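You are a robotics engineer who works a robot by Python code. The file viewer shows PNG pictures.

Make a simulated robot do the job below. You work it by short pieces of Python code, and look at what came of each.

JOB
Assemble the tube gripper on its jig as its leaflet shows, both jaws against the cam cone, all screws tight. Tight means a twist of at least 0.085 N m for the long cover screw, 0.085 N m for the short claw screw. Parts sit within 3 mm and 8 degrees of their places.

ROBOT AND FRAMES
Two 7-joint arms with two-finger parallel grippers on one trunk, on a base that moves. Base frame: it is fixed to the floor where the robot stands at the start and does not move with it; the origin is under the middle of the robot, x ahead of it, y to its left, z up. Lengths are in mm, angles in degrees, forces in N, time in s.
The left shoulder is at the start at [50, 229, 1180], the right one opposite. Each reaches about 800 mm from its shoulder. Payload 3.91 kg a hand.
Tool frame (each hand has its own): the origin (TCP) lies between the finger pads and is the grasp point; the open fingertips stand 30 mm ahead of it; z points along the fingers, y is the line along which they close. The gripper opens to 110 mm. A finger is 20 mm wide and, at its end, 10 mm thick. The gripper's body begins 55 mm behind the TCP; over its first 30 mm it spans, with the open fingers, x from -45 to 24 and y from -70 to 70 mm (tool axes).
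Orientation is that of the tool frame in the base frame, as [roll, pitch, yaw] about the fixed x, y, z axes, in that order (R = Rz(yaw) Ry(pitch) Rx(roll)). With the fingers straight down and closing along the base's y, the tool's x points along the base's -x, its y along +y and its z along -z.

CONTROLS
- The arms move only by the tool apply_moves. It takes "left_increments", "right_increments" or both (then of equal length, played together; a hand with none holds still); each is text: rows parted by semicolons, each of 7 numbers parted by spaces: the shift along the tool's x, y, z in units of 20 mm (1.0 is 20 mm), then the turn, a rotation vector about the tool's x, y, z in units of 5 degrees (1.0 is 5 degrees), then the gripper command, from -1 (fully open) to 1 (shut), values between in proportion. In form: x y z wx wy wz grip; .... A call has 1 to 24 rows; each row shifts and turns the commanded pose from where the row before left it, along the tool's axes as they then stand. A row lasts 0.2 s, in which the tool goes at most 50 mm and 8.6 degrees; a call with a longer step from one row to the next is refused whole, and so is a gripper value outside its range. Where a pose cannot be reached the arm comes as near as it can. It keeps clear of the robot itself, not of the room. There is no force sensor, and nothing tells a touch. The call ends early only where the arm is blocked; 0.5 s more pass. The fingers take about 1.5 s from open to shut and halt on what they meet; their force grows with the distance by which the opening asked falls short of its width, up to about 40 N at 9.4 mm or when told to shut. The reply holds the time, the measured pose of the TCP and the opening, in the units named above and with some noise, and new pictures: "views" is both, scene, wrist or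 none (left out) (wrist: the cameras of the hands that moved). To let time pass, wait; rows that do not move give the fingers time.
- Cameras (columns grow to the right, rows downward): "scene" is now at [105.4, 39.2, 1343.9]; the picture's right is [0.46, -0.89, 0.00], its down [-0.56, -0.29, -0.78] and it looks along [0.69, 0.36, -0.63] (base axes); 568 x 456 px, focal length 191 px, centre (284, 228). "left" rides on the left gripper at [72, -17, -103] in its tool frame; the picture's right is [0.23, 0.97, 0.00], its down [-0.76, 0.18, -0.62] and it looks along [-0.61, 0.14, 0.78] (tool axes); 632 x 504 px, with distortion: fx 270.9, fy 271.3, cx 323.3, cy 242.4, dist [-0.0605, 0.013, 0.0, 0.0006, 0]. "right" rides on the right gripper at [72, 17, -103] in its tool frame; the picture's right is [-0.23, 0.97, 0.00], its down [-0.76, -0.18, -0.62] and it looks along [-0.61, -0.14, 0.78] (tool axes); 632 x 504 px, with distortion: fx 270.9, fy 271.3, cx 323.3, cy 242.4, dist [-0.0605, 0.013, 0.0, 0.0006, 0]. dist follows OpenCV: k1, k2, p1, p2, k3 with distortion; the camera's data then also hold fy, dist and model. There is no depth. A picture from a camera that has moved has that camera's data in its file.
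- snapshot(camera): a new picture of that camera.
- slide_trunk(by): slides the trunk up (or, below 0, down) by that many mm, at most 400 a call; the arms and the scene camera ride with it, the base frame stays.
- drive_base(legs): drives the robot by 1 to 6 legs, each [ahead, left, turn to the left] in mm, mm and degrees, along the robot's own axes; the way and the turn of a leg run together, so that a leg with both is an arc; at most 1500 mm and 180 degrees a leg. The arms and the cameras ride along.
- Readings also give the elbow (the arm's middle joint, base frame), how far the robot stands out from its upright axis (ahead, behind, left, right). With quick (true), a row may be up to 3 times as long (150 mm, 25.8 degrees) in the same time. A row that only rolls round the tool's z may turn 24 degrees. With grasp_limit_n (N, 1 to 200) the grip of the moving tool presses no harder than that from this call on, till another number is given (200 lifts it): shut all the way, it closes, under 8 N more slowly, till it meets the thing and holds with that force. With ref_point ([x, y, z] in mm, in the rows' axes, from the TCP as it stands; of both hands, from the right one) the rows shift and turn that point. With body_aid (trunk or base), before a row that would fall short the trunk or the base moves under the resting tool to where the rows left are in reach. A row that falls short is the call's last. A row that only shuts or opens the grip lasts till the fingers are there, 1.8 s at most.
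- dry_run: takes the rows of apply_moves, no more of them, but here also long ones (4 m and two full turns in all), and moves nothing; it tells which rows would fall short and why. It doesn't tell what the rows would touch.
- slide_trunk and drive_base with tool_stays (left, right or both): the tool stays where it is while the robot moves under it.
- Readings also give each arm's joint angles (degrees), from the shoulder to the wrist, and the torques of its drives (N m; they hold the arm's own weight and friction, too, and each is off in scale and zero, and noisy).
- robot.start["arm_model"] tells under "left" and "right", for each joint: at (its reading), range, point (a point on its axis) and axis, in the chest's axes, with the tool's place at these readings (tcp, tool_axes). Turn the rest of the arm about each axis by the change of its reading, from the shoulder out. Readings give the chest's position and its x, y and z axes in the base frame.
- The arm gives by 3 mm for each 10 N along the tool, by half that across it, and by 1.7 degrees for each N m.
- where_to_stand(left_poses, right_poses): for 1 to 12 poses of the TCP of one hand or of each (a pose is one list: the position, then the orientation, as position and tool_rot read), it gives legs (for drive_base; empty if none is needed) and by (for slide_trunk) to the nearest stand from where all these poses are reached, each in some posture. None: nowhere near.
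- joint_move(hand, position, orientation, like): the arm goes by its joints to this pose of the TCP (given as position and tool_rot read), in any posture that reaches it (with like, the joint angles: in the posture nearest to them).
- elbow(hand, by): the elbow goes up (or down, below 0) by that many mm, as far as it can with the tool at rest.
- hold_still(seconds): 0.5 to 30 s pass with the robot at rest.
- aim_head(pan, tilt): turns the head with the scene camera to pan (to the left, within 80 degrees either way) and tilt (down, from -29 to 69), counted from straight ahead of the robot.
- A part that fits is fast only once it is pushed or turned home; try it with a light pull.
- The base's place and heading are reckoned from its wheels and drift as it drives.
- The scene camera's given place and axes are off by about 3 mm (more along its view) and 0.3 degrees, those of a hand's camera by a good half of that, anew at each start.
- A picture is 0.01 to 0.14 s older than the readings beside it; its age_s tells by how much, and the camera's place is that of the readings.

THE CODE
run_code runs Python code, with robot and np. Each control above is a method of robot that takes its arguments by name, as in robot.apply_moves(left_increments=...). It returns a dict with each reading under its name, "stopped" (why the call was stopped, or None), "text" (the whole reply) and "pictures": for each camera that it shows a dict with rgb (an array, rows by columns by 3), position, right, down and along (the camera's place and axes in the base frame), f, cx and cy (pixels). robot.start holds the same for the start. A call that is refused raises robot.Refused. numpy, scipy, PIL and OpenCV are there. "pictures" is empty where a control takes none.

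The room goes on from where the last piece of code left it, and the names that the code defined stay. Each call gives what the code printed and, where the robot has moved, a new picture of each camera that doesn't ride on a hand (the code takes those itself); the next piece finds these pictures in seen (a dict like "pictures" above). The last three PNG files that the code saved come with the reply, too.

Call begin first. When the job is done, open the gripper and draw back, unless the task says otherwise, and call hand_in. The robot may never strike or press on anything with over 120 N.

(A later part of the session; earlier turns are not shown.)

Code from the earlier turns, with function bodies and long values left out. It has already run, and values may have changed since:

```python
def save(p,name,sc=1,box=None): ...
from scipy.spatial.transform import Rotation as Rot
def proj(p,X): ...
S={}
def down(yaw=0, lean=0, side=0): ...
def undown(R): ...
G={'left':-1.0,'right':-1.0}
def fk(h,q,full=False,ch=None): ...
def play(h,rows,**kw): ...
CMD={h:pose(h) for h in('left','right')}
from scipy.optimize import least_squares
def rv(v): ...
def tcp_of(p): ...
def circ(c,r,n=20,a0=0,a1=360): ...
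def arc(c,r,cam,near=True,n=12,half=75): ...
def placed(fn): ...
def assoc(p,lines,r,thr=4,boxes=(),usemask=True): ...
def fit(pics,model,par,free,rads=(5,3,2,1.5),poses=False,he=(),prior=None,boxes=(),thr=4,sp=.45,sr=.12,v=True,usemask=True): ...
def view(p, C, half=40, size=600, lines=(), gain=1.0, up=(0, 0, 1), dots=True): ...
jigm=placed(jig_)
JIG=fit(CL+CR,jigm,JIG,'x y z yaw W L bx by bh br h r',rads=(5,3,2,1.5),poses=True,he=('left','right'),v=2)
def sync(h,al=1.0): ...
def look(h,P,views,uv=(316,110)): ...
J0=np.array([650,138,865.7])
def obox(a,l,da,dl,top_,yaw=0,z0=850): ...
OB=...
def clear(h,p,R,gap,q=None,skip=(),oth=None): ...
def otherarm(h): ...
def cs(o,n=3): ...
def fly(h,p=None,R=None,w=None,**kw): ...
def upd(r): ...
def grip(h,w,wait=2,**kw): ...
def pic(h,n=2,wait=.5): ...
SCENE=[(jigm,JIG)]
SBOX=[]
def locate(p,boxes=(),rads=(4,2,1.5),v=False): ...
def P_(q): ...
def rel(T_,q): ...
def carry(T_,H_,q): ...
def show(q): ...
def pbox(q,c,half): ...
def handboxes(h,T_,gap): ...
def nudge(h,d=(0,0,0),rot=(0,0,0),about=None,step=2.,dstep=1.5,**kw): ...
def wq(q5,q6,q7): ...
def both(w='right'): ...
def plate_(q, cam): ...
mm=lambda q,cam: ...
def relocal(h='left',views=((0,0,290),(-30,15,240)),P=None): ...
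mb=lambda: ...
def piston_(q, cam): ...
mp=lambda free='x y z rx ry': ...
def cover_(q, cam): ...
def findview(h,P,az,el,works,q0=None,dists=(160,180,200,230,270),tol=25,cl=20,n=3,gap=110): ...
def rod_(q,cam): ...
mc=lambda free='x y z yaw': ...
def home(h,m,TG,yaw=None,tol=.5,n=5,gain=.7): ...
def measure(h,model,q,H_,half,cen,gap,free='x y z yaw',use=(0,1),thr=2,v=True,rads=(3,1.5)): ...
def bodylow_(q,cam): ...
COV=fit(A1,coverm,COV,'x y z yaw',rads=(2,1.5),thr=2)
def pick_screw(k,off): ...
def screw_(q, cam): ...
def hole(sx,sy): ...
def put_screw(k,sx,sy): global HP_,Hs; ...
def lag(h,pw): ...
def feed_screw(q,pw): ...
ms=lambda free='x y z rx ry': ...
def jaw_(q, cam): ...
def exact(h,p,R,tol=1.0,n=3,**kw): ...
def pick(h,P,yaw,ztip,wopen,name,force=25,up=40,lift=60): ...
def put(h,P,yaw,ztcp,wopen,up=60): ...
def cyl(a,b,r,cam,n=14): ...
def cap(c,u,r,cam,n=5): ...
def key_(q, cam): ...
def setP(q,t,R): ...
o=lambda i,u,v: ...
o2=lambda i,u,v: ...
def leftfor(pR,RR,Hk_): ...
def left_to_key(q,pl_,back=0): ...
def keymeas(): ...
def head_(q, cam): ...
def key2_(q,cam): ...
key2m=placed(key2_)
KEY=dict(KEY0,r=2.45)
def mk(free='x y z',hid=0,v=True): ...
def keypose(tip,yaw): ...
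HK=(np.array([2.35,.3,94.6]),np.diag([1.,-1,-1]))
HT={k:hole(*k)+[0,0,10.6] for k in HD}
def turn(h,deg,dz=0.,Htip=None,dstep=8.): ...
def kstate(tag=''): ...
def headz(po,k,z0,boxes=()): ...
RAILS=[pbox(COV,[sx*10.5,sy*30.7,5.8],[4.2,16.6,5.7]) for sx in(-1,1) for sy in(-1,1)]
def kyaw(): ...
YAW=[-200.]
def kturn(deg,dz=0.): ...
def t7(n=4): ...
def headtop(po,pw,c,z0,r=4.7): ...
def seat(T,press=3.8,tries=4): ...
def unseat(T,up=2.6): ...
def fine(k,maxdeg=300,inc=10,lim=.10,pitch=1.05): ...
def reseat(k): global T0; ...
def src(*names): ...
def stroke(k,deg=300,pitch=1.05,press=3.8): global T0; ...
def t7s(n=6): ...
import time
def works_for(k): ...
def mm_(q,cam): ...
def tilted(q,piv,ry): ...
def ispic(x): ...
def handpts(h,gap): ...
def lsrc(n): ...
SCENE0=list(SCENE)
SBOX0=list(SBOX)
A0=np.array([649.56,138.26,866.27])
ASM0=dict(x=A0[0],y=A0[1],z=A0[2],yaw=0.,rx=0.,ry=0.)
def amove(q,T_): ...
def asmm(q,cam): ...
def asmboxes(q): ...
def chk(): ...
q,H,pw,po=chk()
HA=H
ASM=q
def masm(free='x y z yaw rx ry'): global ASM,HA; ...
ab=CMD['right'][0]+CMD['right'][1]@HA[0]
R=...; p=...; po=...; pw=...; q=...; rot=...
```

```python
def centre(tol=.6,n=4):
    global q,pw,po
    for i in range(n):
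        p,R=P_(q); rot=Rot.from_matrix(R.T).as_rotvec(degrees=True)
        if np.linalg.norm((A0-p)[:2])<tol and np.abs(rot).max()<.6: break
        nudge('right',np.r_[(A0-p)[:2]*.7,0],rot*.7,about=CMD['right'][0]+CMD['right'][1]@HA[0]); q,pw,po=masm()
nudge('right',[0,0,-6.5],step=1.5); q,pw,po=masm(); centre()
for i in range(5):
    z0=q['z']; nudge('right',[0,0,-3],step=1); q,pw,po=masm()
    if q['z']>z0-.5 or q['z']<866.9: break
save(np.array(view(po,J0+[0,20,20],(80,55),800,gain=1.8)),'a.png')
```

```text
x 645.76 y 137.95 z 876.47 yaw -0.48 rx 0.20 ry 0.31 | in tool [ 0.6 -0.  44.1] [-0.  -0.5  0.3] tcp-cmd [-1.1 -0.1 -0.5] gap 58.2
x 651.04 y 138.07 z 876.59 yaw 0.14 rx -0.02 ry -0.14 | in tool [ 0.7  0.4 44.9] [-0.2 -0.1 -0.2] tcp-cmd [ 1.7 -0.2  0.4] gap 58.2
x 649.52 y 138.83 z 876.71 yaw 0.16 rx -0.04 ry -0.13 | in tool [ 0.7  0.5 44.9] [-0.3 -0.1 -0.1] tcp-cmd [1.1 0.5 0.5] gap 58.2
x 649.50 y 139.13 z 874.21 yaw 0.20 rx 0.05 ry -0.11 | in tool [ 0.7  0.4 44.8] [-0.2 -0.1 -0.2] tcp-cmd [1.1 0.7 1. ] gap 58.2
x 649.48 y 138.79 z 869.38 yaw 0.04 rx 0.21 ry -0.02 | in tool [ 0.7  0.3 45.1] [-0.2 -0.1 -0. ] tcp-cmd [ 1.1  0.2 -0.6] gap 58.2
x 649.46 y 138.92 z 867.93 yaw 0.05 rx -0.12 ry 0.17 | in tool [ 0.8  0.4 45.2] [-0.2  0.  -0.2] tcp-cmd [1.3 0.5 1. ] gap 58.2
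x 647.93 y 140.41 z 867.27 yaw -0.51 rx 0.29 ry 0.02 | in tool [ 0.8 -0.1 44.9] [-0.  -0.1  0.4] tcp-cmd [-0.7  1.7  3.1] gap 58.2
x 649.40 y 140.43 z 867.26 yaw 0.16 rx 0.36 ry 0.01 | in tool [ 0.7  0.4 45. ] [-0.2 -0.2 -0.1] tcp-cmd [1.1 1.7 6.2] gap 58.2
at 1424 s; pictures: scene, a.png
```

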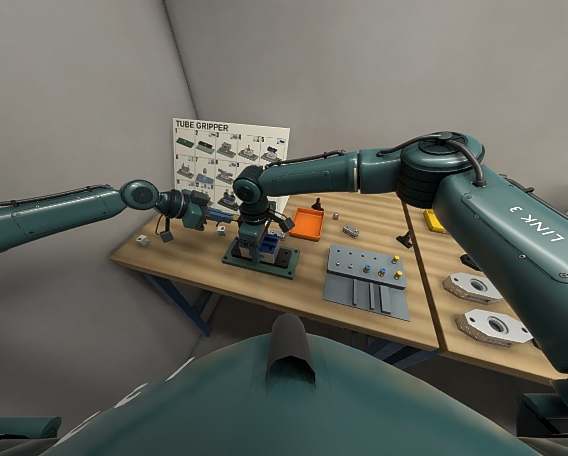

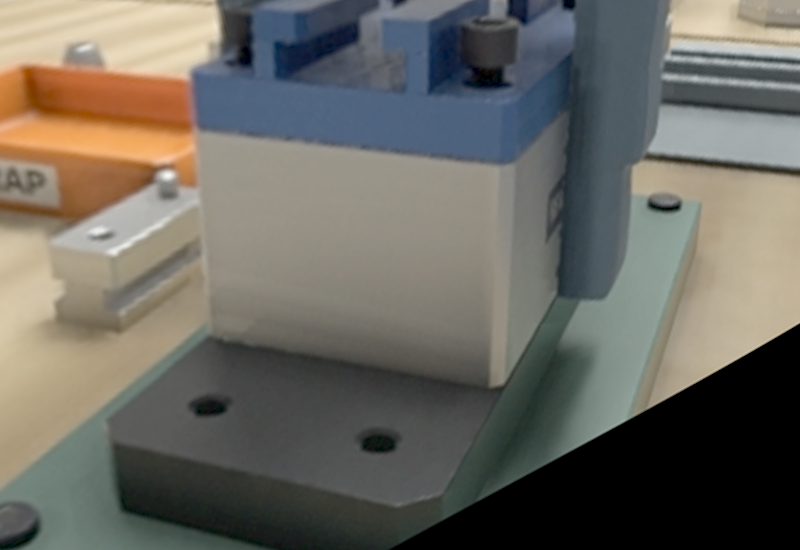

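```python
nudge('right',[0,0,7.5],step=1.5); q,pw,po=masm()
nudge('right',[0,-1.2,0],step=1); q,pw,po=masm()
if q['y']>139.2: nudge('right',[0,-1.2,0],step=1); q,pw,po=masm()
if q['y']>139.2: nudge('right',[0,-1.2,0],step=1); q,pw,po=masm()
```

```text
x 647.69 y 140.59 z 867.39 yaw -0.33 rx 0.36 ry 0.05 | in tool [ 0.7  0.  44.8] [-0.1 -0.1  0.2] tcp-cmd [-0.9  1.9 -1.5] gap 58.2
x 647.92 y 140.43 z 867.40 yaw -0.44 rx 0.40 ry -0.03 | in tool [ 0.7 -0.1 44.9] [ 0.  -0.1  0.4] tcp-cmd [-0.8  2.9 -1.3] gap 58.2
x 649.27 y 139.16 z 867.20 yaw 0.14 rx 0.67 ry -0.05 | in tool [ 0.7  0.4 44.3] [-0.2 -0.4 -0.2] tcp-cmd [ 1.   2.8 -2.1] gap 58.2
at 1428 s; pictures: scene
```

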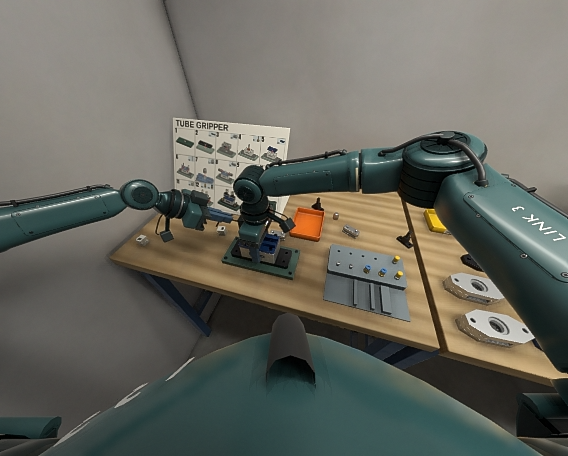

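```python
nudge('right',[0,1.5,-2.5],step=1); q,pw,po=masm()
grip('right',62); grip('right',84)
sync('right'); nudge('right',[0,0,75],step=8)
AP=[pic('right'),pic('left')]
AP+=look('right',J0+[0,0,20],[(60,15,260),(20,25,250),(100,15,250)])
SBOX[:]=SBOX0
def both_m(q,cam): return jigm(JIG,cam)+asmm(q,cam)
qa=fit(AP,both_m,ASM0,'x y z yaw rx ry',rads=(4,3,2,1.5),poses=True,thr=2,boxes=SBOX,sp=.9,v=2)
save(np.hstack([np.array(view(p,J0+[0,0,25],(110,90),500,lines=both_m(qa,p['position']),gain=1.4)) for p in AP[-3:]]),'a.png')
```

```text
x 649.61 y 139.46 z 867.15 yaw 0.01 rx 0.31 ry -0.06 | in tool [ 0.7  0.3 45.1] [-0.1 -0.1 -0.1] tcp-cmd [1.2 1.6 1.1] gap 58.2
x=650.59(0.08) y=137.77(0.07) z=866.65(0.10) yaw=-0.13(0.05) rx=0.30(0.06) ry=-0.23(0.07) | n [341, 309, 360, 387, 285] med px [0.25 0.33 0.2  0.31 0.32]
[[ 2.21 -0.98 -0.44 -0.05 -0.09 -0.01]
 [ 1.01  0.1   1.37  0.06 -0.04 -0.04]
 [ 1.   -1.47  0.18 -0.01  0.05 -0.01]
 [ 1.87 -1.88 -0.14  0.04 -0.04 -0.01]
 [ 1.16 -1.22  0.14 -0.12 -0.13  0.17]]
at 1446 s; pictures: scene, a.png
```

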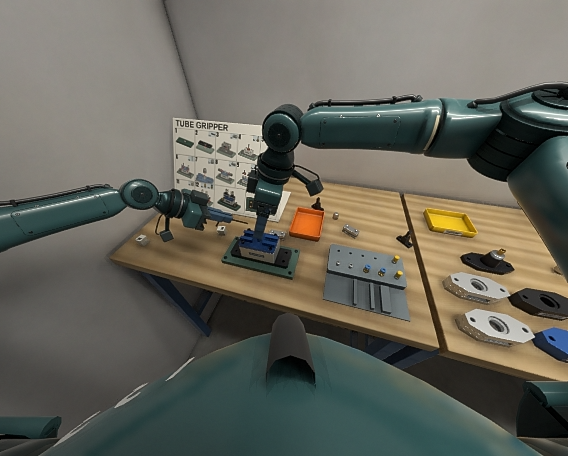

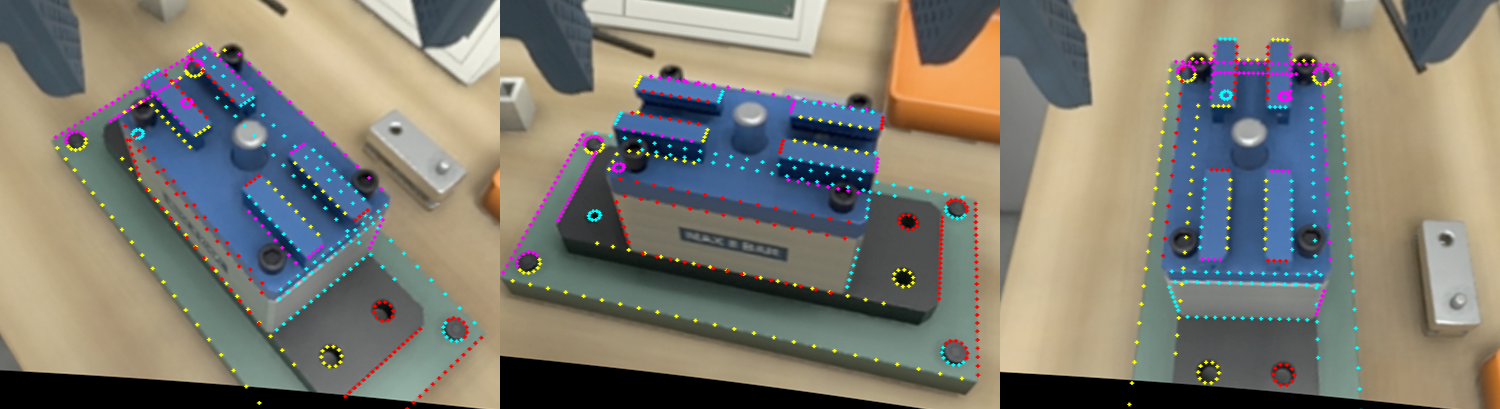

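```python
qa=fit(AP,both_m,dict(ASM0,x=650.5,y=137.7),'x y yaw',rads=(2,1.5),poses=True,thr=2,boxes=SBOX,sp=.9)
COV0=dict(COV)
def setasm(qa):
    global COV
    SCENE[:]=SCENE0[:1]+[(m,setP(q0,*amove(qa,P_(q0)))) for m,q0 in SCENE0[1:]]; SBOX[:]=asmboxes(qa); COV=SCENE[3][1]
    for k in HT: HT[k]=np.r_[hole(*k)[:2],HT[k][2]]
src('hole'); lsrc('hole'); lsrc('fk'); lsrc('ik'); lsrc('chest'); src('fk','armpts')
print(HT); ASM=qa; setasm(qa); print(HT, RAILS[0])
OB['stack']=obox(650,138,60,98,947)
```

```text
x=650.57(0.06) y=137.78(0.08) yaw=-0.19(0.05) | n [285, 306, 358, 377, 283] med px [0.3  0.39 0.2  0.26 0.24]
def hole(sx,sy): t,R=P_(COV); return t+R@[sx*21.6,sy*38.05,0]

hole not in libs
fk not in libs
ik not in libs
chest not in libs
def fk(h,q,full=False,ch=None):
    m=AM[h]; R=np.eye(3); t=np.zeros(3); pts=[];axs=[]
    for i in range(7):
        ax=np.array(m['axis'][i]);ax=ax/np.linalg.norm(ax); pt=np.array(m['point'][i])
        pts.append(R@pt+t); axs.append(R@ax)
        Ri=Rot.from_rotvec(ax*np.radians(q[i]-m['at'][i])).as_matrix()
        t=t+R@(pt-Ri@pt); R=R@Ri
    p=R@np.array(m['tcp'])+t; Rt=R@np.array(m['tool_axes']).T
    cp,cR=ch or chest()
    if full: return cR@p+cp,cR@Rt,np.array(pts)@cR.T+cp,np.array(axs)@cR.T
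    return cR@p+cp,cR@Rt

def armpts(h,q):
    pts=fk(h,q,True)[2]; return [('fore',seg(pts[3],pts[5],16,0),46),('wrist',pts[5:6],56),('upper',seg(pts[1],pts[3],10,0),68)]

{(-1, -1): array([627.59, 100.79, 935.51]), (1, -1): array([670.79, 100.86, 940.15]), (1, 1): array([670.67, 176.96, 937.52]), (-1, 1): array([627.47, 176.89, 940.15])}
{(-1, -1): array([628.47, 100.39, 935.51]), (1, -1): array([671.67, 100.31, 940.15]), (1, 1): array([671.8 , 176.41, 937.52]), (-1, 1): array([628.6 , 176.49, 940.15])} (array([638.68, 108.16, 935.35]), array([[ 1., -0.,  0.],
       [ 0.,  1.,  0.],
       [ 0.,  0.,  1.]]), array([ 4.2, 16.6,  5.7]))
at 1446 s; pictures: none, as the robot has not moved
```

```python
RAILS0=list(RAILS); RAILS[:]=[amove(ASM,b)+(b[2],) for b in RAILS0]
print(CMD['right'][0],undown(CMD['right'][1]))
fly('right',[690,20,1030],down(70,35),w=20,cl=15)
fly('right',[712,25,990],down(62,50),cl=15); print(S['right_joint angles'])
fly('left',[682,262,1075],down(-55,30),cl=15)
k=(1,1); T0=HT[k]
fly('left',*keypose(T0+[0,0,35],-80),cl=15); YAW[0]=-80.
print(S['left_joint angles'])
for y in (100,40,-20,-80,-140,-200):
    for kk in ((1,1),(1,-1)):
        p_,R_=keypose(HT[kk]+[0,0,-8],y); c=[x for x in clear('left',p_,R_,5,np.array(S['left_joint angles']),(),otherarm('left')) if x[2]!='stack']; print(y,kk,cs(c[:1]),end='; ')
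nudge('left',[0,0,-22],step=4)
q,pw,po=kstate('over'); save(po,'a.png'); save(view(po,J0+[10,10,70],(50,40),800,lines=key2m(q,po['position']),gain=1.5),'b.png')
```

```text
[ 650.94  122.16 1025.12] [100.  15.   0.]
[90.6, 46.9, -101.2, 119.3, 52.3, -38.3, 44.1]
[107.6, 26.5, -98.2, 89.1, 105.5, -90.0, -34.2]
100 (1, 1) cam-other arm 85; 100 (1, -1) key-other arm 41; 40 (1, 1) cam-other arm 84; 40 (1, -1) body-other arm 32; -20 (1, 1) body-other arm 82; -20 (1, -1) body-other arm 23; -80 (1, 1) body-other arm 88; -80 (1, -1) body-other arm 24; -140 (1, 1) body-other arm 69; -140 (1, -1) body-other arm 14; -200 (1, 1) body-other arm 87; -200 (1, -1) body-other arm 22; over tip [ 3.97 -1.43 16.3 ] lag 2.9 rot err [-0.1 -0.3  0.1] q7 -34 t7 0.01 gap 4.3
at 1457 s; pictures: scene, a.png, b.png
```

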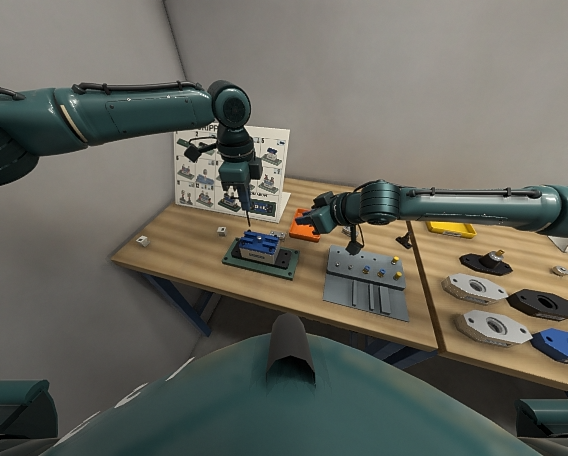

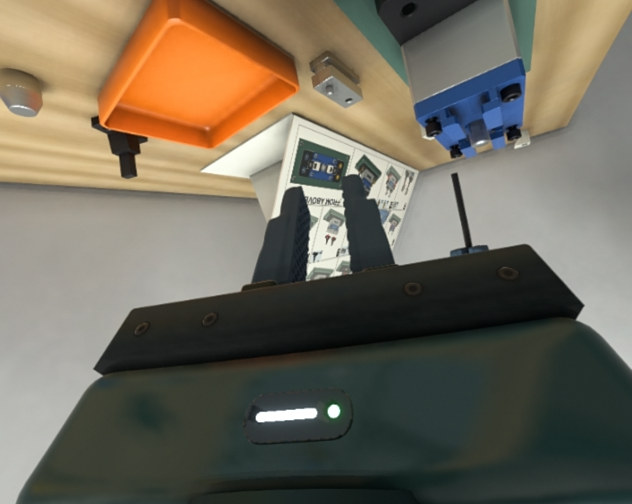

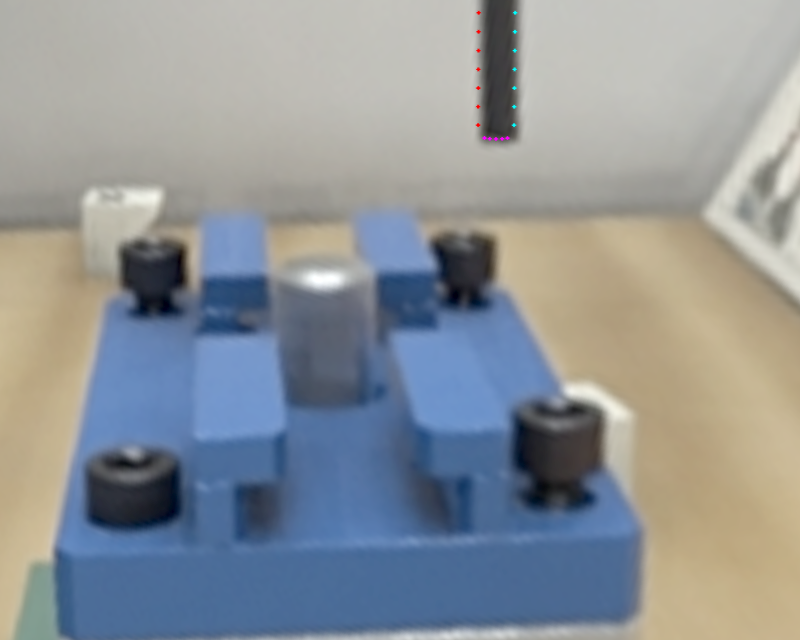

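```python
for kk in HT:
    print(kk,[round(headtop(po,None,hole(*kk),z0+929.55)-929.55,2) for z0 in (6,8,9.5,10.6)])
save(np.hstack([np.array(view(po,hole(*kk)+[0,0,6],(10,10),350,gain=1.8)) for kk in ((-1,1),(1,1),(-1,-1),(1,-1))]),'a.png')
def tq(n=3,h='left'):
    v=[]
    for i in range(n): play(h,[[0,0,0,0,0,0,G[h]]]); v.append(S[h+'_joint torques'])
    return np.mean(v,0),np.std(v,0)
CAL={}
for y in (-200,-100,0,100,0,-100,-200):
    kturn(y-YAW[0]); m,s=tq(4); print(y,m[3:].round(2),s[3:].round(2),np.round(S['left_joint angles'][3:])); CAL.setdefault(y,[]).append(m)
```

```text
(-1, -1) [np.float64(5.9), np.float64(8.23), np.float64(9.6), np.float64(10.6)]
(1, -1) [np.float64(6.48), np.float64(7.71), np.float64(9.64), np.float64(9.72)]
(1, 1) [np.float64(5.92), np.float64(7.97), np.float64(9.44), np.float64(9.49)]
(-1, 1) [np.float64(6.37), np.float64(7.79), np.float64(9.5), np.float64(9.55)]
-200 [-1.38 -0.07  0.1   0.01] [0.12 0.01 0.01 0.03] [  90.  100.  -93. -153.]
-100 [-1.65 -0.06  0.06 -0.01] [0.15 0.02 0.01 0.03] [ 90. 103. -89. -53.]
0 [-2.08 -0.04  0.07 -0.01] [0.07 0.01 0.01 0.03] [ 89. 108. -85.  45.]
100 [-2.84 -0.06  0.1  -0.02] [0.1  0.02 0.01 0.02] [ 89. 116. -78. 141.]
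0 [-2.16 -0.03  0.07  0.04] [0.06 0.01 0.   0.02] [ 89. 108. -84.  45.]
-100 [-1.67 -0.06  0.08  0.04] [0.18 0.01 0.01 0.03] [ 90. 103. -89. -53.]
-200 [-1.35 -0.04  0.1   0.02] [0.03 0.01 0.02 0.02] [  90.  100.  -93. -153.]
at 1487 s; pictures: scene, a.png
```

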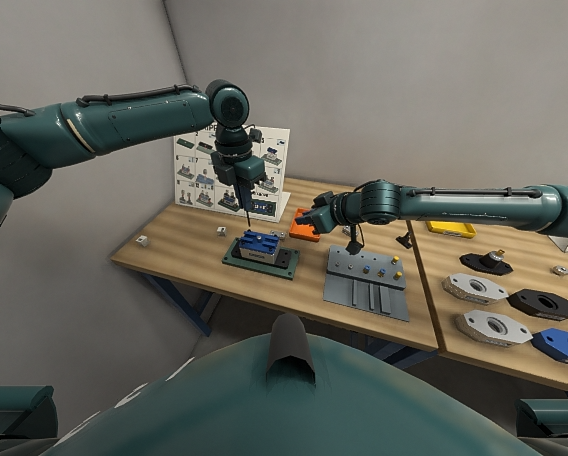

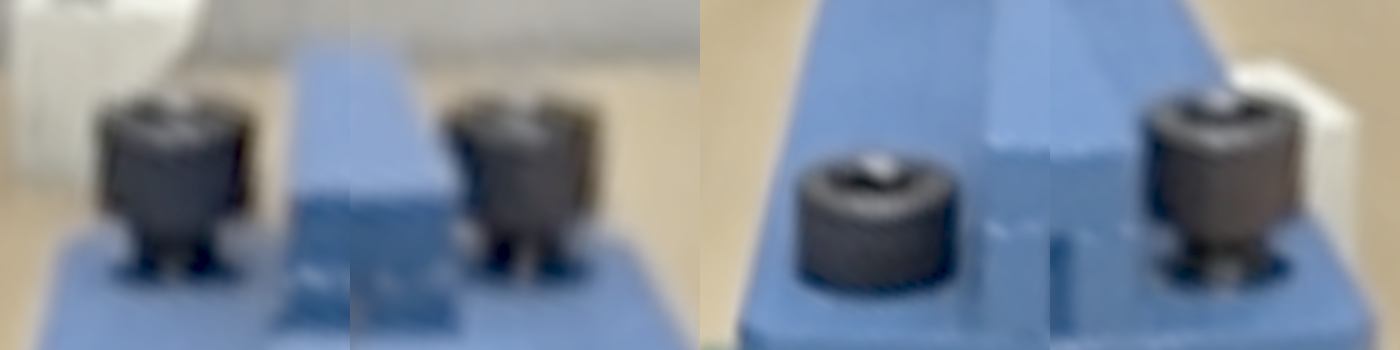

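```python
TQ0=np.array([-.05,.085])
def side(n=2,fz=0.):
    m,s=tq(n); p,R,pts,axs=fk('left',S['left_joint angles'],True); tip=p+R@HK[0]
    J=np.array([np.cross(axs[j],(tip-pts[j])/1000) for j in (4,5)])
    F=np.linalg.solve(J[:,:2],-(m[4:6]-TQ0)-J[:,2]*fz); return F,m[6]
def relax(tol=1.2,n=5,g=.35,v=False):
    L=[]
    for i in range(n):
        F,t=side(); L.append(F.round(1))
        if np.linalg.norm(F)<tol: break
        d=F*g; d*=min(1,2/np.linalg.norm(d)); nudge('left',[d[0],d[1],0],step=1)
    if v: print('   side',*L)
    return F,t
def hz(po,k,z0=None): 
    z0=HT[k][2] if z0 is None else z0
    return headtop(po,None,hole(*k),z0)
for kk in ((1,1),(1,-1),(-1,1)): HT[kk][2]=929.55+9.6
k=(1,1); T0=HT[k]
kturn(100-YAW[0]); print('free',side(3))
q,pw,po=mk('',v=False); nudge('left',T0+[0,0,3]-P_(q)[0],step=2)
q,pw,po=home('left',lambda:mk('',v=False),T0,tol=.45,n=7); l0=lag('left',pw); print('above',(P_(q)[0]-T0).round(2),l0,side())
q2,_,_=mk('x y z'); im=[view(po,hole(*k)+[0,0,9],(12,12),330,gain=1.7,lines=key2m(q,po['position']))]
for i in range(3):
    nudge('left',[0,0,-2.3],step=1); q,pw,po=mk('',v=False); print((P_(q)[0]-T0).round(2),'lag %.1f'%lag('left',pw),side()); im.append(view(po,hole(*k)+[0,0,9],(12,12),330,gain=1.7))
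save(np.hstack(im),'a.png')
```

```text
free (array([-0.12,  0.03]), np.float64(-0.01))
above [-0.06  0.04  2.69] 2.506468664957083 (array([0.01, 0.01]), np.float64(0.025))
x 672.20 y 174.54 z 942.71 yaw -80.46 rx 0.19 ry 0.06 | fit-carried [ 0.4 -1.8  0.9] | tcp-cmd [ 1.5 -3.4  2.5]
[1.11 0.28 1.35] lag 3.5 (array([-0.13,  0.07]), np.float64(0.015))
[ 1.03 -0.01  0.42] lag 4.8 (array([0.59, 0.91]), np.float64(0.005))
[ 0.99 -0.05  0.52] lag 7.2 (array([-0.37,  0.07]), np.float64(-0.015))
at 1507 s; pictures: scene, a.png
```

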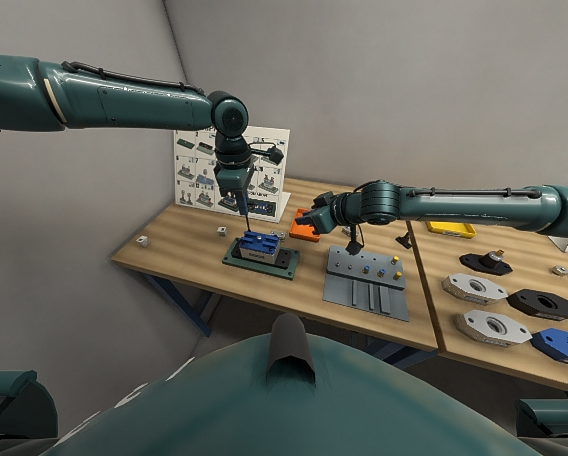

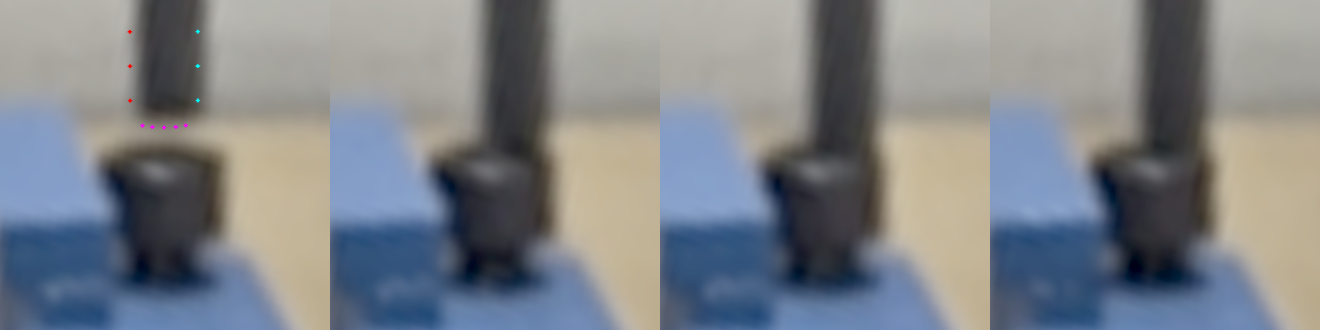

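```python
nudge('left',[0,0,14],step=2)
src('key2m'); print({k_:round(float(v),2) for k_,v in KEY.items()})
KP2=[]
for y in (100,10,-80,-170):
    kturn(y-YAW[0]); q,pw,po=mk('',v=False); KP2.append((pw,po))
def fitHK(KP2,H0):
    def Hof(x): return (H0[0]+x[:3],rv(x[3:6])@H0[1])
    x=np.zeros(6)
    for r in (3,2,1.5):
        A=[[assoc(p,key2m(carry(tcp_of(pw),Hof(x),dict(KEY,hid=0)),p['position']),r,2,handboxes('left',tcp_of(pw),5)[:2],p is po) for p in (pw,po)] for pw,po in KP2]
        def res(x):
            out=[]
            for (pw,po),As in zip(KP2,A):
                qq=carry(tcp_of(pw),Hof(x),dict(KEY,hid=0))
                for p,a in zip((pw,po),As):
                    if len(a[0]): out.append(np.nan_to_num(((proj(p,np.vstack(key2m(qq,p['position']))[a[0]])-a[1])*a[2]).sum(1)))
            return np.r_[np.concatenate(out),x/np.array([3,3,3,2,2,.5])]
        sol=least_squares(res,x,loss='soft_l1',f_scale=.5,diff_step=None,x_scale=1.); x=sol.x
    print('dH',x.round(2),'n',[[len(a[0]) for a in As] for As in A],'med',np.median(np.abs(sol.fun)).round(2)); return Hof(x)
Hn=fitHK(KP2,HK)
save(np.vstack([np.hstack([view(pp_[j],P_(carry(tcp_of(pp_[0]),Hn,KEY))[0]+[0,0,20],(20,40),250,gain=1.5,lines=key2m(carry(tcp_of(pp_[0]),Hn,dict(KEY,hid=0)),pp_[j]['position'])) for pp_ in KP2]) for j in (0,1)]),'a.png')
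```

```text
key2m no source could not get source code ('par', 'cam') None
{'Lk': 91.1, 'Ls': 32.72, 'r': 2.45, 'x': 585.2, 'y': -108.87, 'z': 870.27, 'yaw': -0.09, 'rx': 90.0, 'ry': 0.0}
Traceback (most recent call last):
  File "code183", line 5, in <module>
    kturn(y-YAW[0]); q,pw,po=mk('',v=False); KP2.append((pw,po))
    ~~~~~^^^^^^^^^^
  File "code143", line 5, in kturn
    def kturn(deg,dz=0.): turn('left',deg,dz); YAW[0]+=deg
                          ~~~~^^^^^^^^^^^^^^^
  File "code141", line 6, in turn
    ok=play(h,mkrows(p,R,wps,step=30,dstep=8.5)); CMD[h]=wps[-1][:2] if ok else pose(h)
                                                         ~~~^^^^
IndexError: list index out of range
at 1509 s; pictures: scene
```

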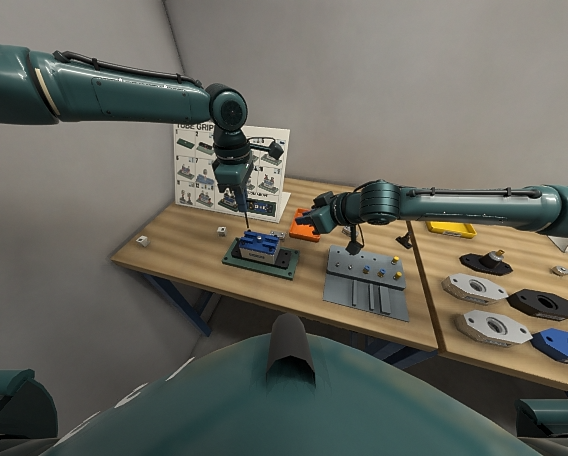

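```python
def kturn(deg,dz=0.):
    if abs(deg)>.01: turn('left',deg,dz); YAW[0]+=deg
KP2=[]
for y in (100,10,-80,-170):
    kturn(y-YAW[0]); q,pw,po=mk('',v=False); KP2.append((pw,po))
def fitHK(KP2,H0):
    def Hof(x): return (H0[0]+x[:3],rv(x[3:6])@H0[1])
    x=np.zeros(6)
    for r in (3,2,1.5):
        A=[[assoc(p,key2m(carry(tcp_of(pw),Hof(x),dict(KEY,hid=0)),p['position']),r,2,handboxes('left',tcp_of(pw),5)[:2],p is po) for p in (pw,po)] for pw,po in KP2]
        def res(x):
            out=[]
            for (pw,po),As in zip(KP2,A):
                qq=carry(tcp_of(pw),Hof(x),dict(KEY,hid=0))
                for p,a in zip((pw,po),As):
                    if len(a[0]): out.append(np.nan_to_num(((proj(p,np.vstack(key2m(qq,p['position']))[a[0]])-a[1])*a[2]).sum(1)))
            return np.r_[np.concatenate(out),x/np.array([3,3,3,2,2,.5])]
        def jac(x):
            r0=res(x); return np.stack([(res(x+np.eye(6)[i]*1e-3)-r0)/1e-3 for i in range(6)],1)
        sol=least_squares(res,x,jac=jac,loss='soft_l1',f_scale=.5,max_nfev=15); x=sol.x
    print('dH',x.round(2),'n',[[len(a[0]) for a in As] for As in A],'med',np.median(np.abs(sol.fun)).round(2)); return Hof(x)
Hn=fitHK(KP2,HK)
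save(np.vstack([np.hstack([view(pp_[j],P_(carry(tcp_of(pp_[0]),Hn,KEY))[0]+[0,0,20],(20,40),250,gain=1.5,lines=key2m(carry(tcp_of(pp_[0]),Hn,dict(KEY,hid=0)),pp_[j]['position'])) for pp_ in KP2]) for j in (0,1)]),'a.png')
```

```text
dH [-0.6  -0.14  0.23  0.12 -0.54  0.  ] n [[42, 52], [44, 51], [44, 51], [44, 51]] med 0.34
at 1519 s; pictures: scene, a.png
```

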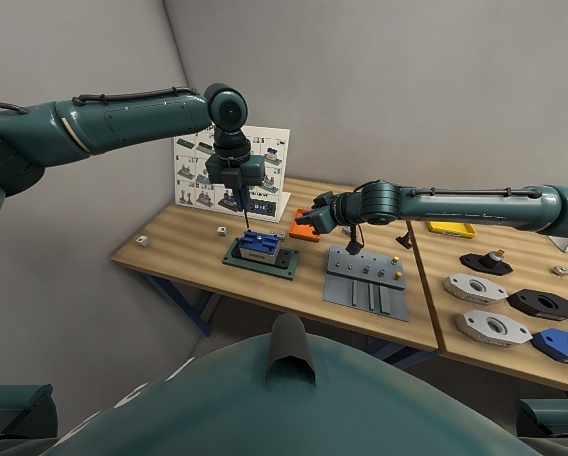

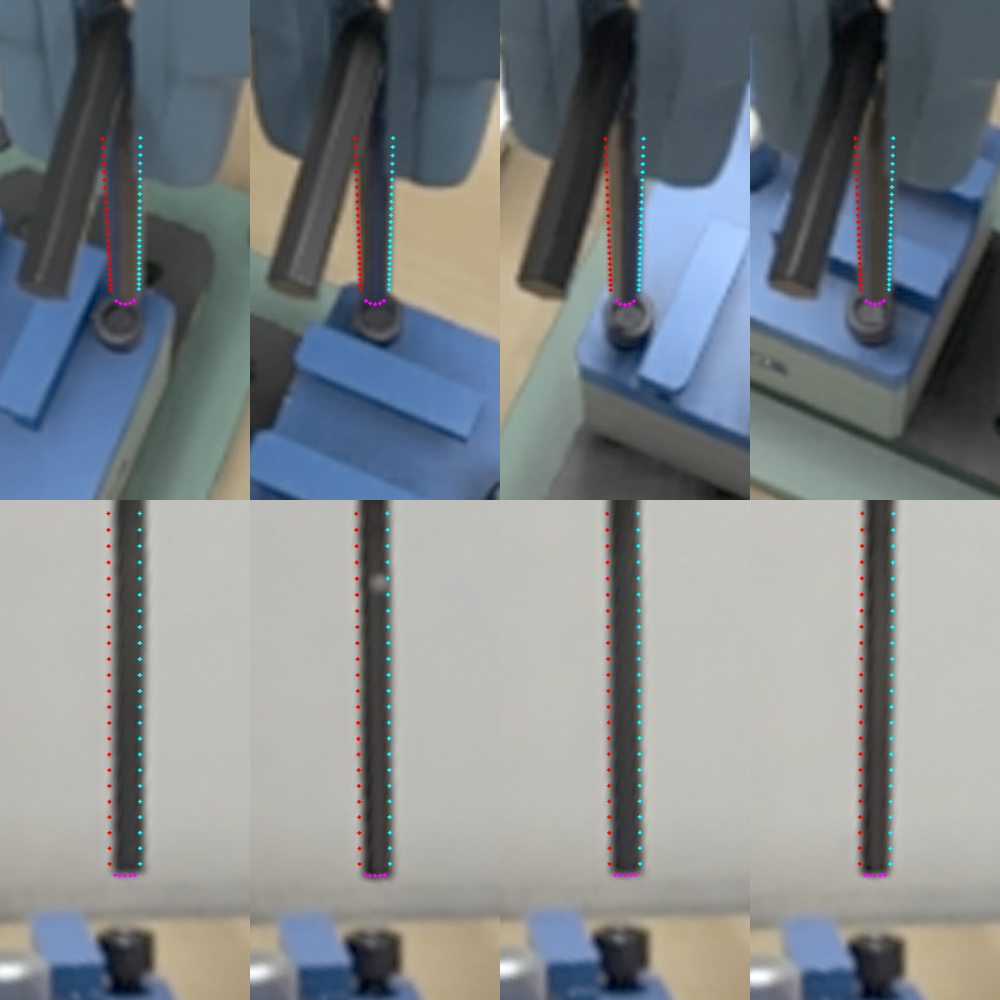

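```python
HK=Hn
for n in ('arc','sil','cyl','circ','hide','assoc'): lsrc(n)
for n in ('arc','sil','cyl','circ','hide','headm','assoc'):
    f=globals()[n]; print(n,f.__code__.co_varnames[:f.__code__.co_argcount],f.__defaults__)
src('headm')
```

```text
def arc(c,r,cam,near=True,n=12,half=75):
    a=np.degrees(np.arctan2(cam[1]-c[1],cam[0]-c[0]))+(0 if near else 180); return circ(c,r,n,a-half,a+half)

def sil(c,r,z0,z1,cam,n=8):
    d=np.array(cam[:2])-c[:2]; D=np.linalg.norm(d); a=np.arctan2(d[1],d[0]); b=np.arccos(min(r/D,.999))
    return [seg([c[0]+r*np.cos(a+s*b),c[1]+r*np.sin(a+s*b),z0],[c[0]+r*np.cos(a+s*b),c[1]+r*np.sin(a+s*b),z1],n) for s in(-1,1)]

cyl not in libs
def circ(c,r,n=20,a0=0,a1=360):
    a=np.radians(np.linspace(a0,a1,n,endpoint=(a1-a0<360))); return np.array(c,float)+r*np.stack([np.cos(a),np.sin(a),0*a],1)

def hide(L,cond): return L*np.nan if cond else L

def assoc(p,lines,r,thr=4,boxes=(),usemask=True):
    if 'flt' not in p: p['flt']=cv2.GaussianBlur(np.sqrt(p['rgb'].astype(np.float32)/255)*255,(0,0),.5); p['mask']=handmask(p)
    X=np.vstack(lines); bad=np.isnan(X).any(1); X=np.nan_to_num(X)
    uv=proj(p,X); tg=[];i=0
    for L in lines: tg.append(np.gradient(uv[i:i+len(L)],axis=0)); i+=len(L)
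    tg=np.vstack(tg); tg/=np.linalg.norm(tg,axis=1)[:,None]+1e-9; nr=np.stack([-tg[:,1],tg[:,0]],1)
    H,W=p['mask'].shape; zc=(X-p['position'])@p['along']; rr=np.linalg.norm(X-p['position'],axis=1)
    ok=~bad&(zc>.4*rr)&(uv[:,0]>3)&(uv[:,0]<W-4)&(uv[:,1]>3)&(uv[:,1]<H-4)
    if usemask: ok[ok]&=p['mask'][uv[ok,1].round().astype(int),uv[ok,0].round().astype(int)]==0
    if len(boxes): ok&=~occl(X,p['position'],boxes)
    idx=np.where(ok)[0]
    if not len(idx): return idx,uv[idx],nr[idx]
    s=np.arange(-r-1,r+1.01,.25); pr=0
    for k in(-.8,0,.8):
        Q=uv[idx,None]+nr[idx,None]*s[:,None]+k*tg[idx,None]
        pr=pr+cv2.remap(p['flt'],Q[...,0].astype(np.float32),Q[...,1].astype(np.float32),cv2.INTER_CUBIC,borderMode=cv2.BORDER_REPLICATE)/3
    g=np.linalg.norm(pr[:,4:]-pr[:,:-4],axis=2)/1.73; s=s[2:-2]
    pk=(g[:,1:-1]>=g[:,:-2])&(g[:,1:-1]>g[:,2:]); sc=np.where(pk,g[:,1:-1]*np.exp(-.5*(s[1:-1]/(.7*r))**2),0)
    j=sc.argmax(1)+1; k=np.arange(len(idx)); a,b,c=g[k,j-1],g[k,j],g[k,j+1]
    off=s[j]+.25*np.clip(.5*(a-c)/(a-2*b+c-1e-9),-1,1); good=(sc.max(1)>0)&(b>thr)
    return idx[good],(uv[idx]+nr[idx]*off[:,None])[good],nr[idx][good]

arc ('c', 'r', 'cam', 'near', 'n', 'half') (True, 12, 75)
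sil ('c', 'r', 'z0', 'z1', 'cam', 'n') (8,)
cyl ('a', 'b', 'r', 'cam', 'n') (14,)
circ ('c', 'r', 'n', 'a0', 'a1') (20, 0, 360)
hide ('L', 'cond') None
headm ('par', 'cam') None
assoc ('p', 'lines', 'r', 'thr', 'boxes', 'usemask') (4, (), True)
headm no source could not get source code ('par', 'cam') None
at 1519 s; pictures: none, as the robot has not moved
```

```python
def _sock(q,cam):
    r=q['r']; o=np.zeros(3)
    return [arc(np.array([0,0,-.4]),r-.1,cam,False,14,88),arc(np.array([0,0,-q['hh']+.2]),r-.1,cam,True,14,85),circ(o,q['ri'],16)]
sockm=placed(_sock)
def keybox(pw): return pbox(carry(tcp_of(pw),HK,KEY),[0,0,45],[2.7,2.7,45.5])
SOCK=dict(r=4.7,hh=5.9,ri=2.7,yaw=0.)
def sockfit(pw,T,free='x y',v=False,par=None):
    return fit([pw],sockm,dict(par or SOCK,x=T[0],y=T[1],z=T[2]),free,rads=(2,1.2),thr=2,boxes=list(RAILS)+[keybox(pw)],v=v,usemask=False,prior=dict(x=1.5,y=1.5))
ims=[]
for pw,po in KP2:
    s=sockfit(pw,T0,'x y r ri',v=True); ims.append(view(pw,T0,(10,10),350,gain=2,lines=sockm(s,pw['position'])))
print(T0)
save(np.vstack([np.hstack(ims),np.hstack([view(pw,T0,(10,10),350,gain=2) for pw,po in KP2])]),'a.png')
```

```text
x=671.34(0.13) y=176.18(0.16) r=5.05(0.13) ri=3.27(0.16) | n [35] med px [0.17]
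x=671.75(0.18) y=176.27(0.15) r=4.80(0.15) ri=3.33(0.18) | n [31] med px [0.14]
x=671.00(0.16) y=176.74(0.20) r=4.78(0.16) ri=3.63(0.22) | n [31] med px [0.18]
x=672.26(0.23) y=176.63(0.17) r=4.49(0.17) ri=3.02(0.29) | n [32] med px [0.24]
[671.8  176.41 939.15]
at 1519 s; pictures: a.png
```

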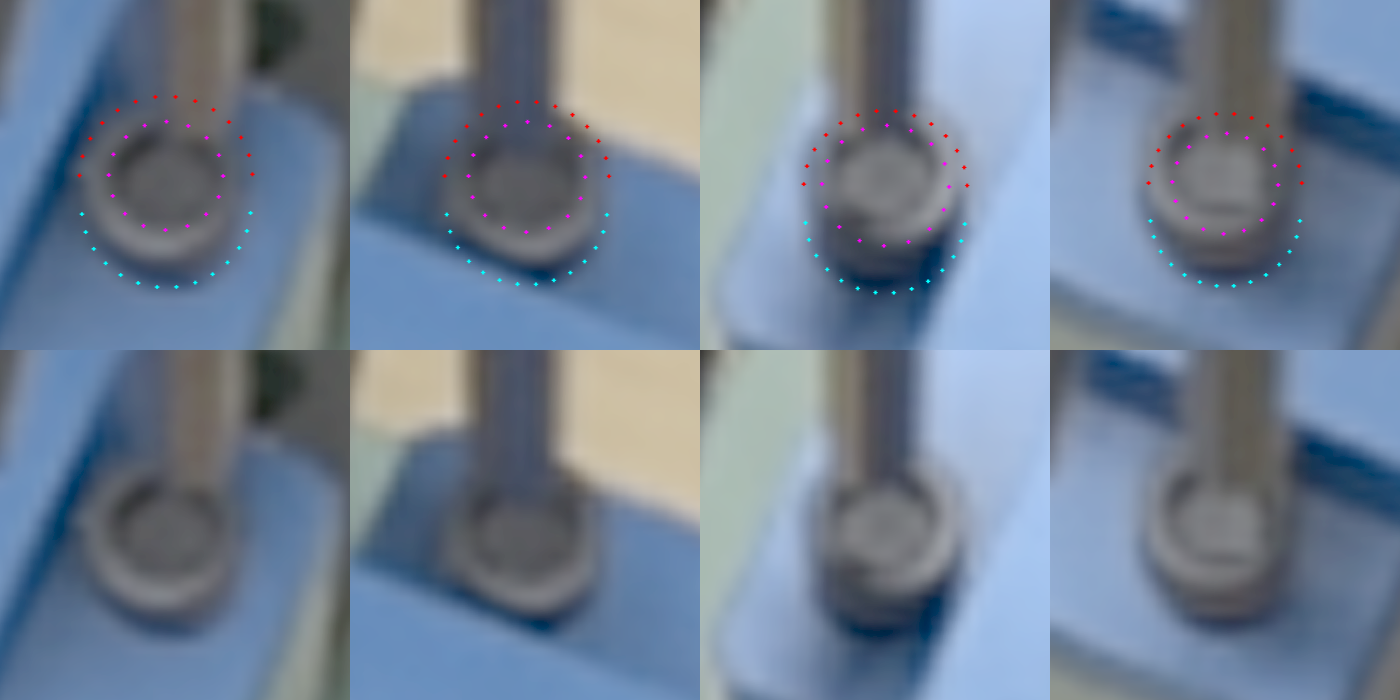

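```python
SOCK.update(r=4.8,ri=3.25)
def krel(T,diff=True):
    q,pw,po=mk('',v=False); e=P_(q)[0]-T
    hid=max(0,.8-e[2]) ; hb=handboxes('left',tcp_of(pw),5)[:2]
    # right camera: sideways place and height of the key
    d=P_(q)[0]-po['position']; u=np.array([-d[1],d[0],0])/np.hypot(*d[:2])
    if diff and e[2]>0:
        s=sockfit(pw,T); c=P_(s)[0]-T
        if np.linalg.norm(c)<1.3: e[:2]-=.7*c[:2]
    def km(w,cam): return key2m(dict(q,hid=hid+(3 if e[2]<1.5 else 0),x=q['x']+w['s']*u[0],y=q['y']+w['s']*u[1],z=q['z']+w['dz']),cam)
    w=fit([po],km,dict(s=0.,dz=0.),'s dz' if e[2]>1.5 else 's',rads=(2,1.2),thr=2,v=False,boxes=hb+list(RAILS),prior=dict(s=1,dz=.7))
    if len(po['assoc'][0])>12:
        er=(P_(q)[0]-T)@u+w['s']; e[:2]+=u[:2]*.7*(er-e@u)
    e[2]+=.7*w['dz']
    return e,pw,po
def seat(T,press=4.,tries=5,v=True):
    for a in range(tries):
        e,pw,po=krel(T); nudge('left',[-e[0],-e[1],3.4-e[2]],step=2); tr=[]
        for i in range(12):
            e,pw,po=krel(T); r=np.hypot(*e[:2]); tr.append(e.round(1))
            if r<.45 and e[2]<1.9 or i==11: break
            if e[2]>1.5 or i==0: l0=lag('left',pw); top_=po
            nudge('left',[-.65*e[0],-.65*e[1],-np.clip(e[2]-1.1,-.5,1.)],step=1)
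        l0=lag('left',pw)
        nudge('left',[0,0,-e[2]-press],step=.8); e,pw,po=krel(T,False)
        if v>1: print('   ',*tr)
        if np.hypot(*e[:2])<1.0 and e[2]<-.35: return e,l0,top_
        print('   missed',tr[-1],e.round(2),'lag',round(lag('left',pw)-l0,1)); nudge('left',[0,0,lag('left',pw)-l0+3],step=2)
    raise Exception('key not seated')
kturn(100-YAW[0]); t0=time.time()
e,l0,top_=seat(T0,v=2); print(e.round(2),l0,side(),time.time()-t0)
q,pw,po=kstate('seated')
save(np.hstack([view(p,T0,(12,12),400,gain=1.8) for p in (top_,po,pw)]),'a.png')
```

```text
[-0.1  1.   3.7] [-0.1  0.8  2.8] [ 0.1 -0.2  1.5]
[-0.07 -0.6  -0.52] 2.118788669346941 (array([-0.57,  0.68]), np.float64(-0.005)) 54.8873507976532
seated tip [-0.46 -0.54 -0.5 ] lag 5.6 rot err [-0.1 -0.3 -0.3] q7 143 t7 0.03 gap 4.3
at 1534 s; pictures: scene, a.png
```

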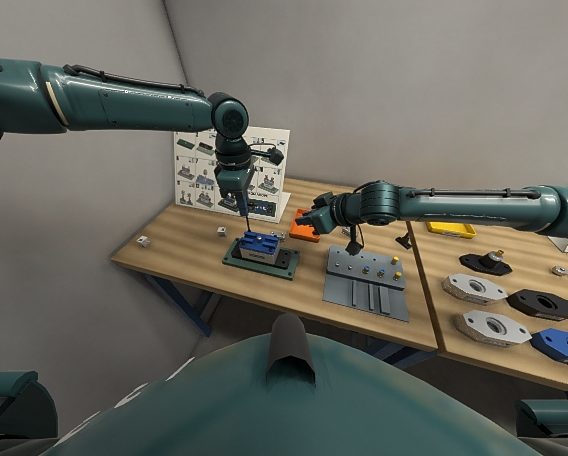

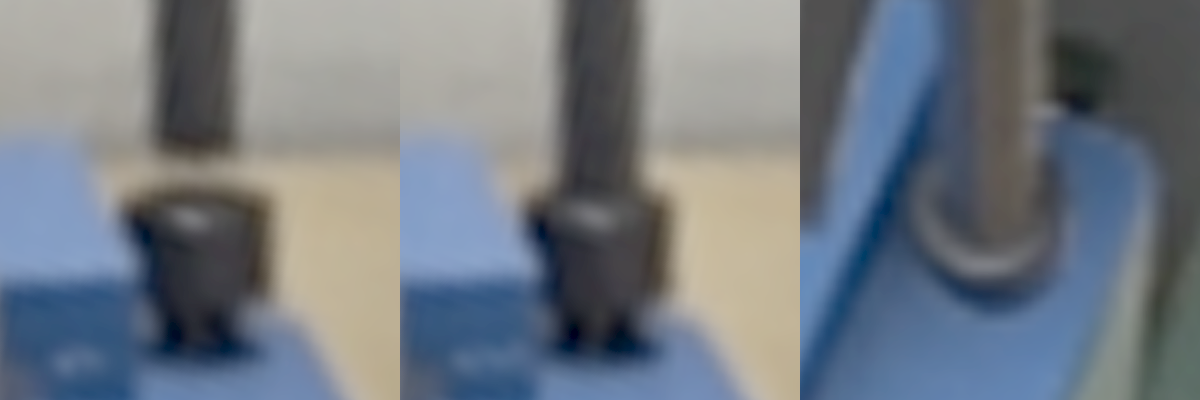

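```python
ims=[]
for d in (30,30,40,100,100):
    kturn(-d,-1.05*d/360); e,pw,po=krel(T0,False); F,t=side(); print(YAW,e.round(2),'lag %.1f'%(lag('left',pw)-l0),F.round(1),round(t,2),'head %.2f'%(hz(po,k)-929.55)); ims.append(view(po,hole(*k)+[0,0,7],(10,12),280,gain=1.8))
    if np.linalg.norm(F)>3: relax(v=True)
save(np.hstack(ims),'a.png')
```

```text
[70.0] [-0.14 -0.52 -0.86] lag 3.2 [-0.5  0.1] 0.0 head 9.44
[40.0] [-0.1  -0.68 -0.84] lag 3.4 [-0.7  0.4] 0.0 head 9.28
[0.0] [-0.39 -0.35 -0.62] lag 3.7 [-0.1  0.1] 0.0 head 9.39
[-100.0] [-0.04 -0.3  -0.73] lag 3.9 [-0.2 -0.7] 0.0 head 9.13
[-200.0] [ 0.09 -0.63 -1.15] lag 3.7 [-1.3 -0.7] 0.0 head 8.80
at 1549 s; pictures: scene, a.png
```

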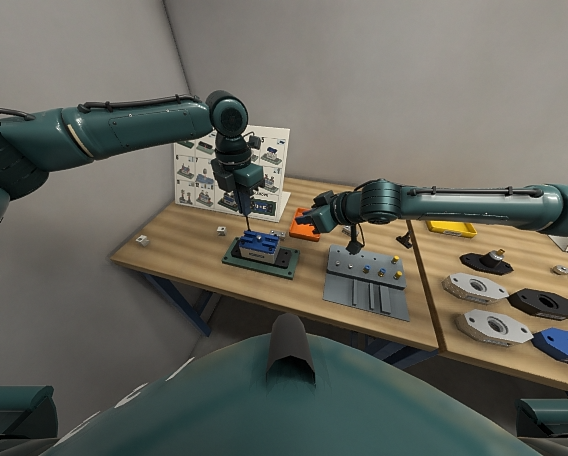

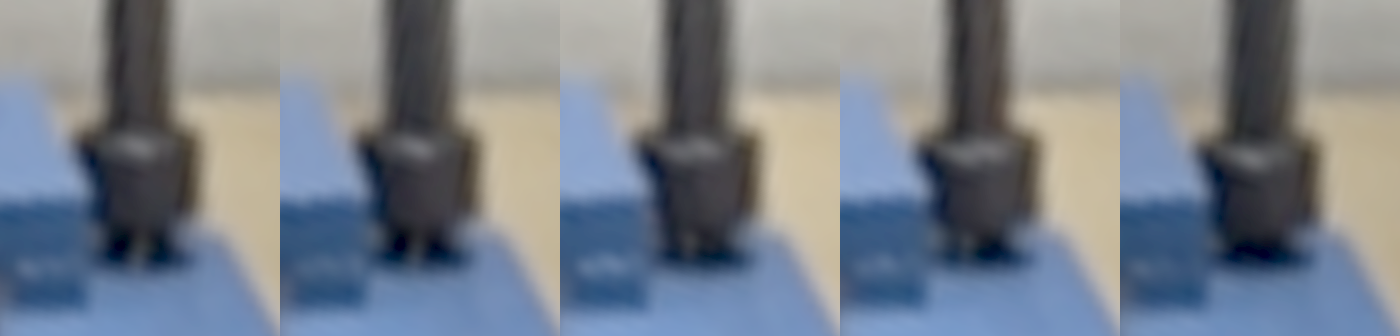

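```python
def stillok(po,ref):
    t,R=tcp_of(po); c=np.array([650,138,930.]); d=(t+R@ref[1].T@(c-ref[0]))-c   # how the stack seems to have moved
    a=np.linalg.norm(Rot.from_matrix(R@ref[1].T).as_rotvec(degrees=True)); n=len(po['assoc0'][0]) if 'assoc0' in po else 0
    return d,a
def extract(T,l0,back=2.):
    relax(); kturn(back); e,pw,po=krel(T,False); ref=tcp_of(po); dl=max(0,lag('left',pw)-l0)
    nudge('left',[0,0,dl+min(3.,max(0,-e[2])+.5)],step=1)
    for i in range(5):
        e,pw,po=krel(T,False); d,a=stillok(po,ref)
        if abs(d[2])>1.3 or abs(d[0])>2.2 or a>1: raise Exception('assembly moved? %s %.1f e %s'%(d.round(1),a,e.round(1)))
        if e[2]>2: return po
        nudge('left',[0,0,min(2.5,2.8-e[2])],step=1)
    raise Exception('key not out')
L0=[l0]
def stroke(k,deg=300,pitch=1.0,first=False):
    global T0
    T0=HT[k]
    if not first:
        po=extract(T0,L0[0]); z=hz(po,k); print('   head seen %.2f, reckoned %.2f'%(z-929.55,T0[2]-929.55)); HT[k][2]+=.6*(z-T0[2]); T0=HT[k]
    kturn(100-YAW[0]); e,L0[0],top_=seat(T0); out=[]
    for d in (60,120,120)[:]:
        d*=deg/300
        kturn(-d,-pitch*d/360); HT[k]=HT[k]-[0,0,pitch*d/360]; T0=HT[k]; e,pw,po=krel(T0,False); F,t=side(); dl=lag('left',pw)-L0[0]
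        out.append('%s lag %.1f F %.1f t7 %.2f |'%(e.round(1),dl,np.linalg.norm(F),t))
        if np.linalg.norm(F)>3: relax()
        if dl<2: nudge('left',[0,0,dl-3.3],step=1)
    print(k,'head %.2f'%(T0[2]-929.55),*out)
    return view(po,hole(*k)+[0,0,7],(10,12),250,gain=1.7)
HT[k][2]=929.55+8.75; t0=time.time()
ims=[stroke(k)]; print(time.time()-t0)
save(np.hstack(ims),'a.png')
```

```text
head seen 8.79, reckoned 8.75
(1, 1) head 7.94 [-0.4 -0.5 -0.7] lag 3.3 F 0.7 t7 0.00 | [-0.3 -0.  -0.4] lag 3.6 F 1.2 t7 0.00 | [ 0.1 -0.7 -0.3] lag 3.7 F 1.2 t7 0.00 |
244.33838486671448
at 1589 s; pictures: scene, a.png
```

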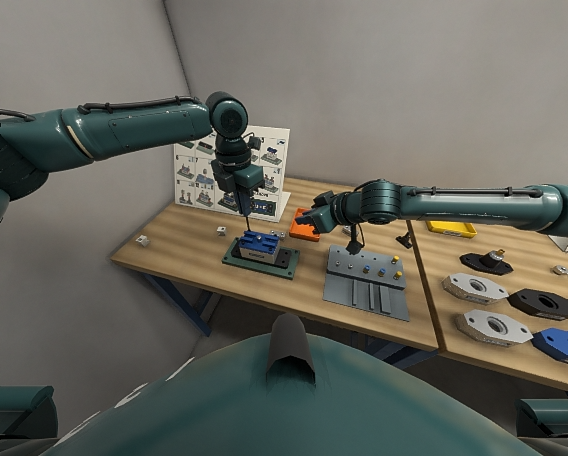

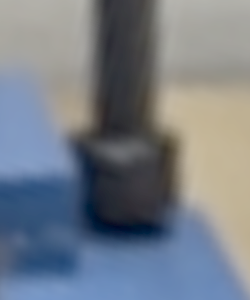

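```python
t0=time.time(); save(stroke(k),'a.png'); print(time.time()-t0)
```

```text
head seen 8.00, reckoned 7.94
(1, 1) head 7.14 [-0.4 -0.6 -2.2] lag 1.8 F 0.9 t7 0.00 | [-0.4  0.6 -2.9] lag 2.5 F 2.6 t7 0.02 | [ 0.1 -0.2 -3. ] lag 2.4 F 2.4 t7 0.02 |
148.83041858673096
at 1619 s; pictures: scene, a.png
```

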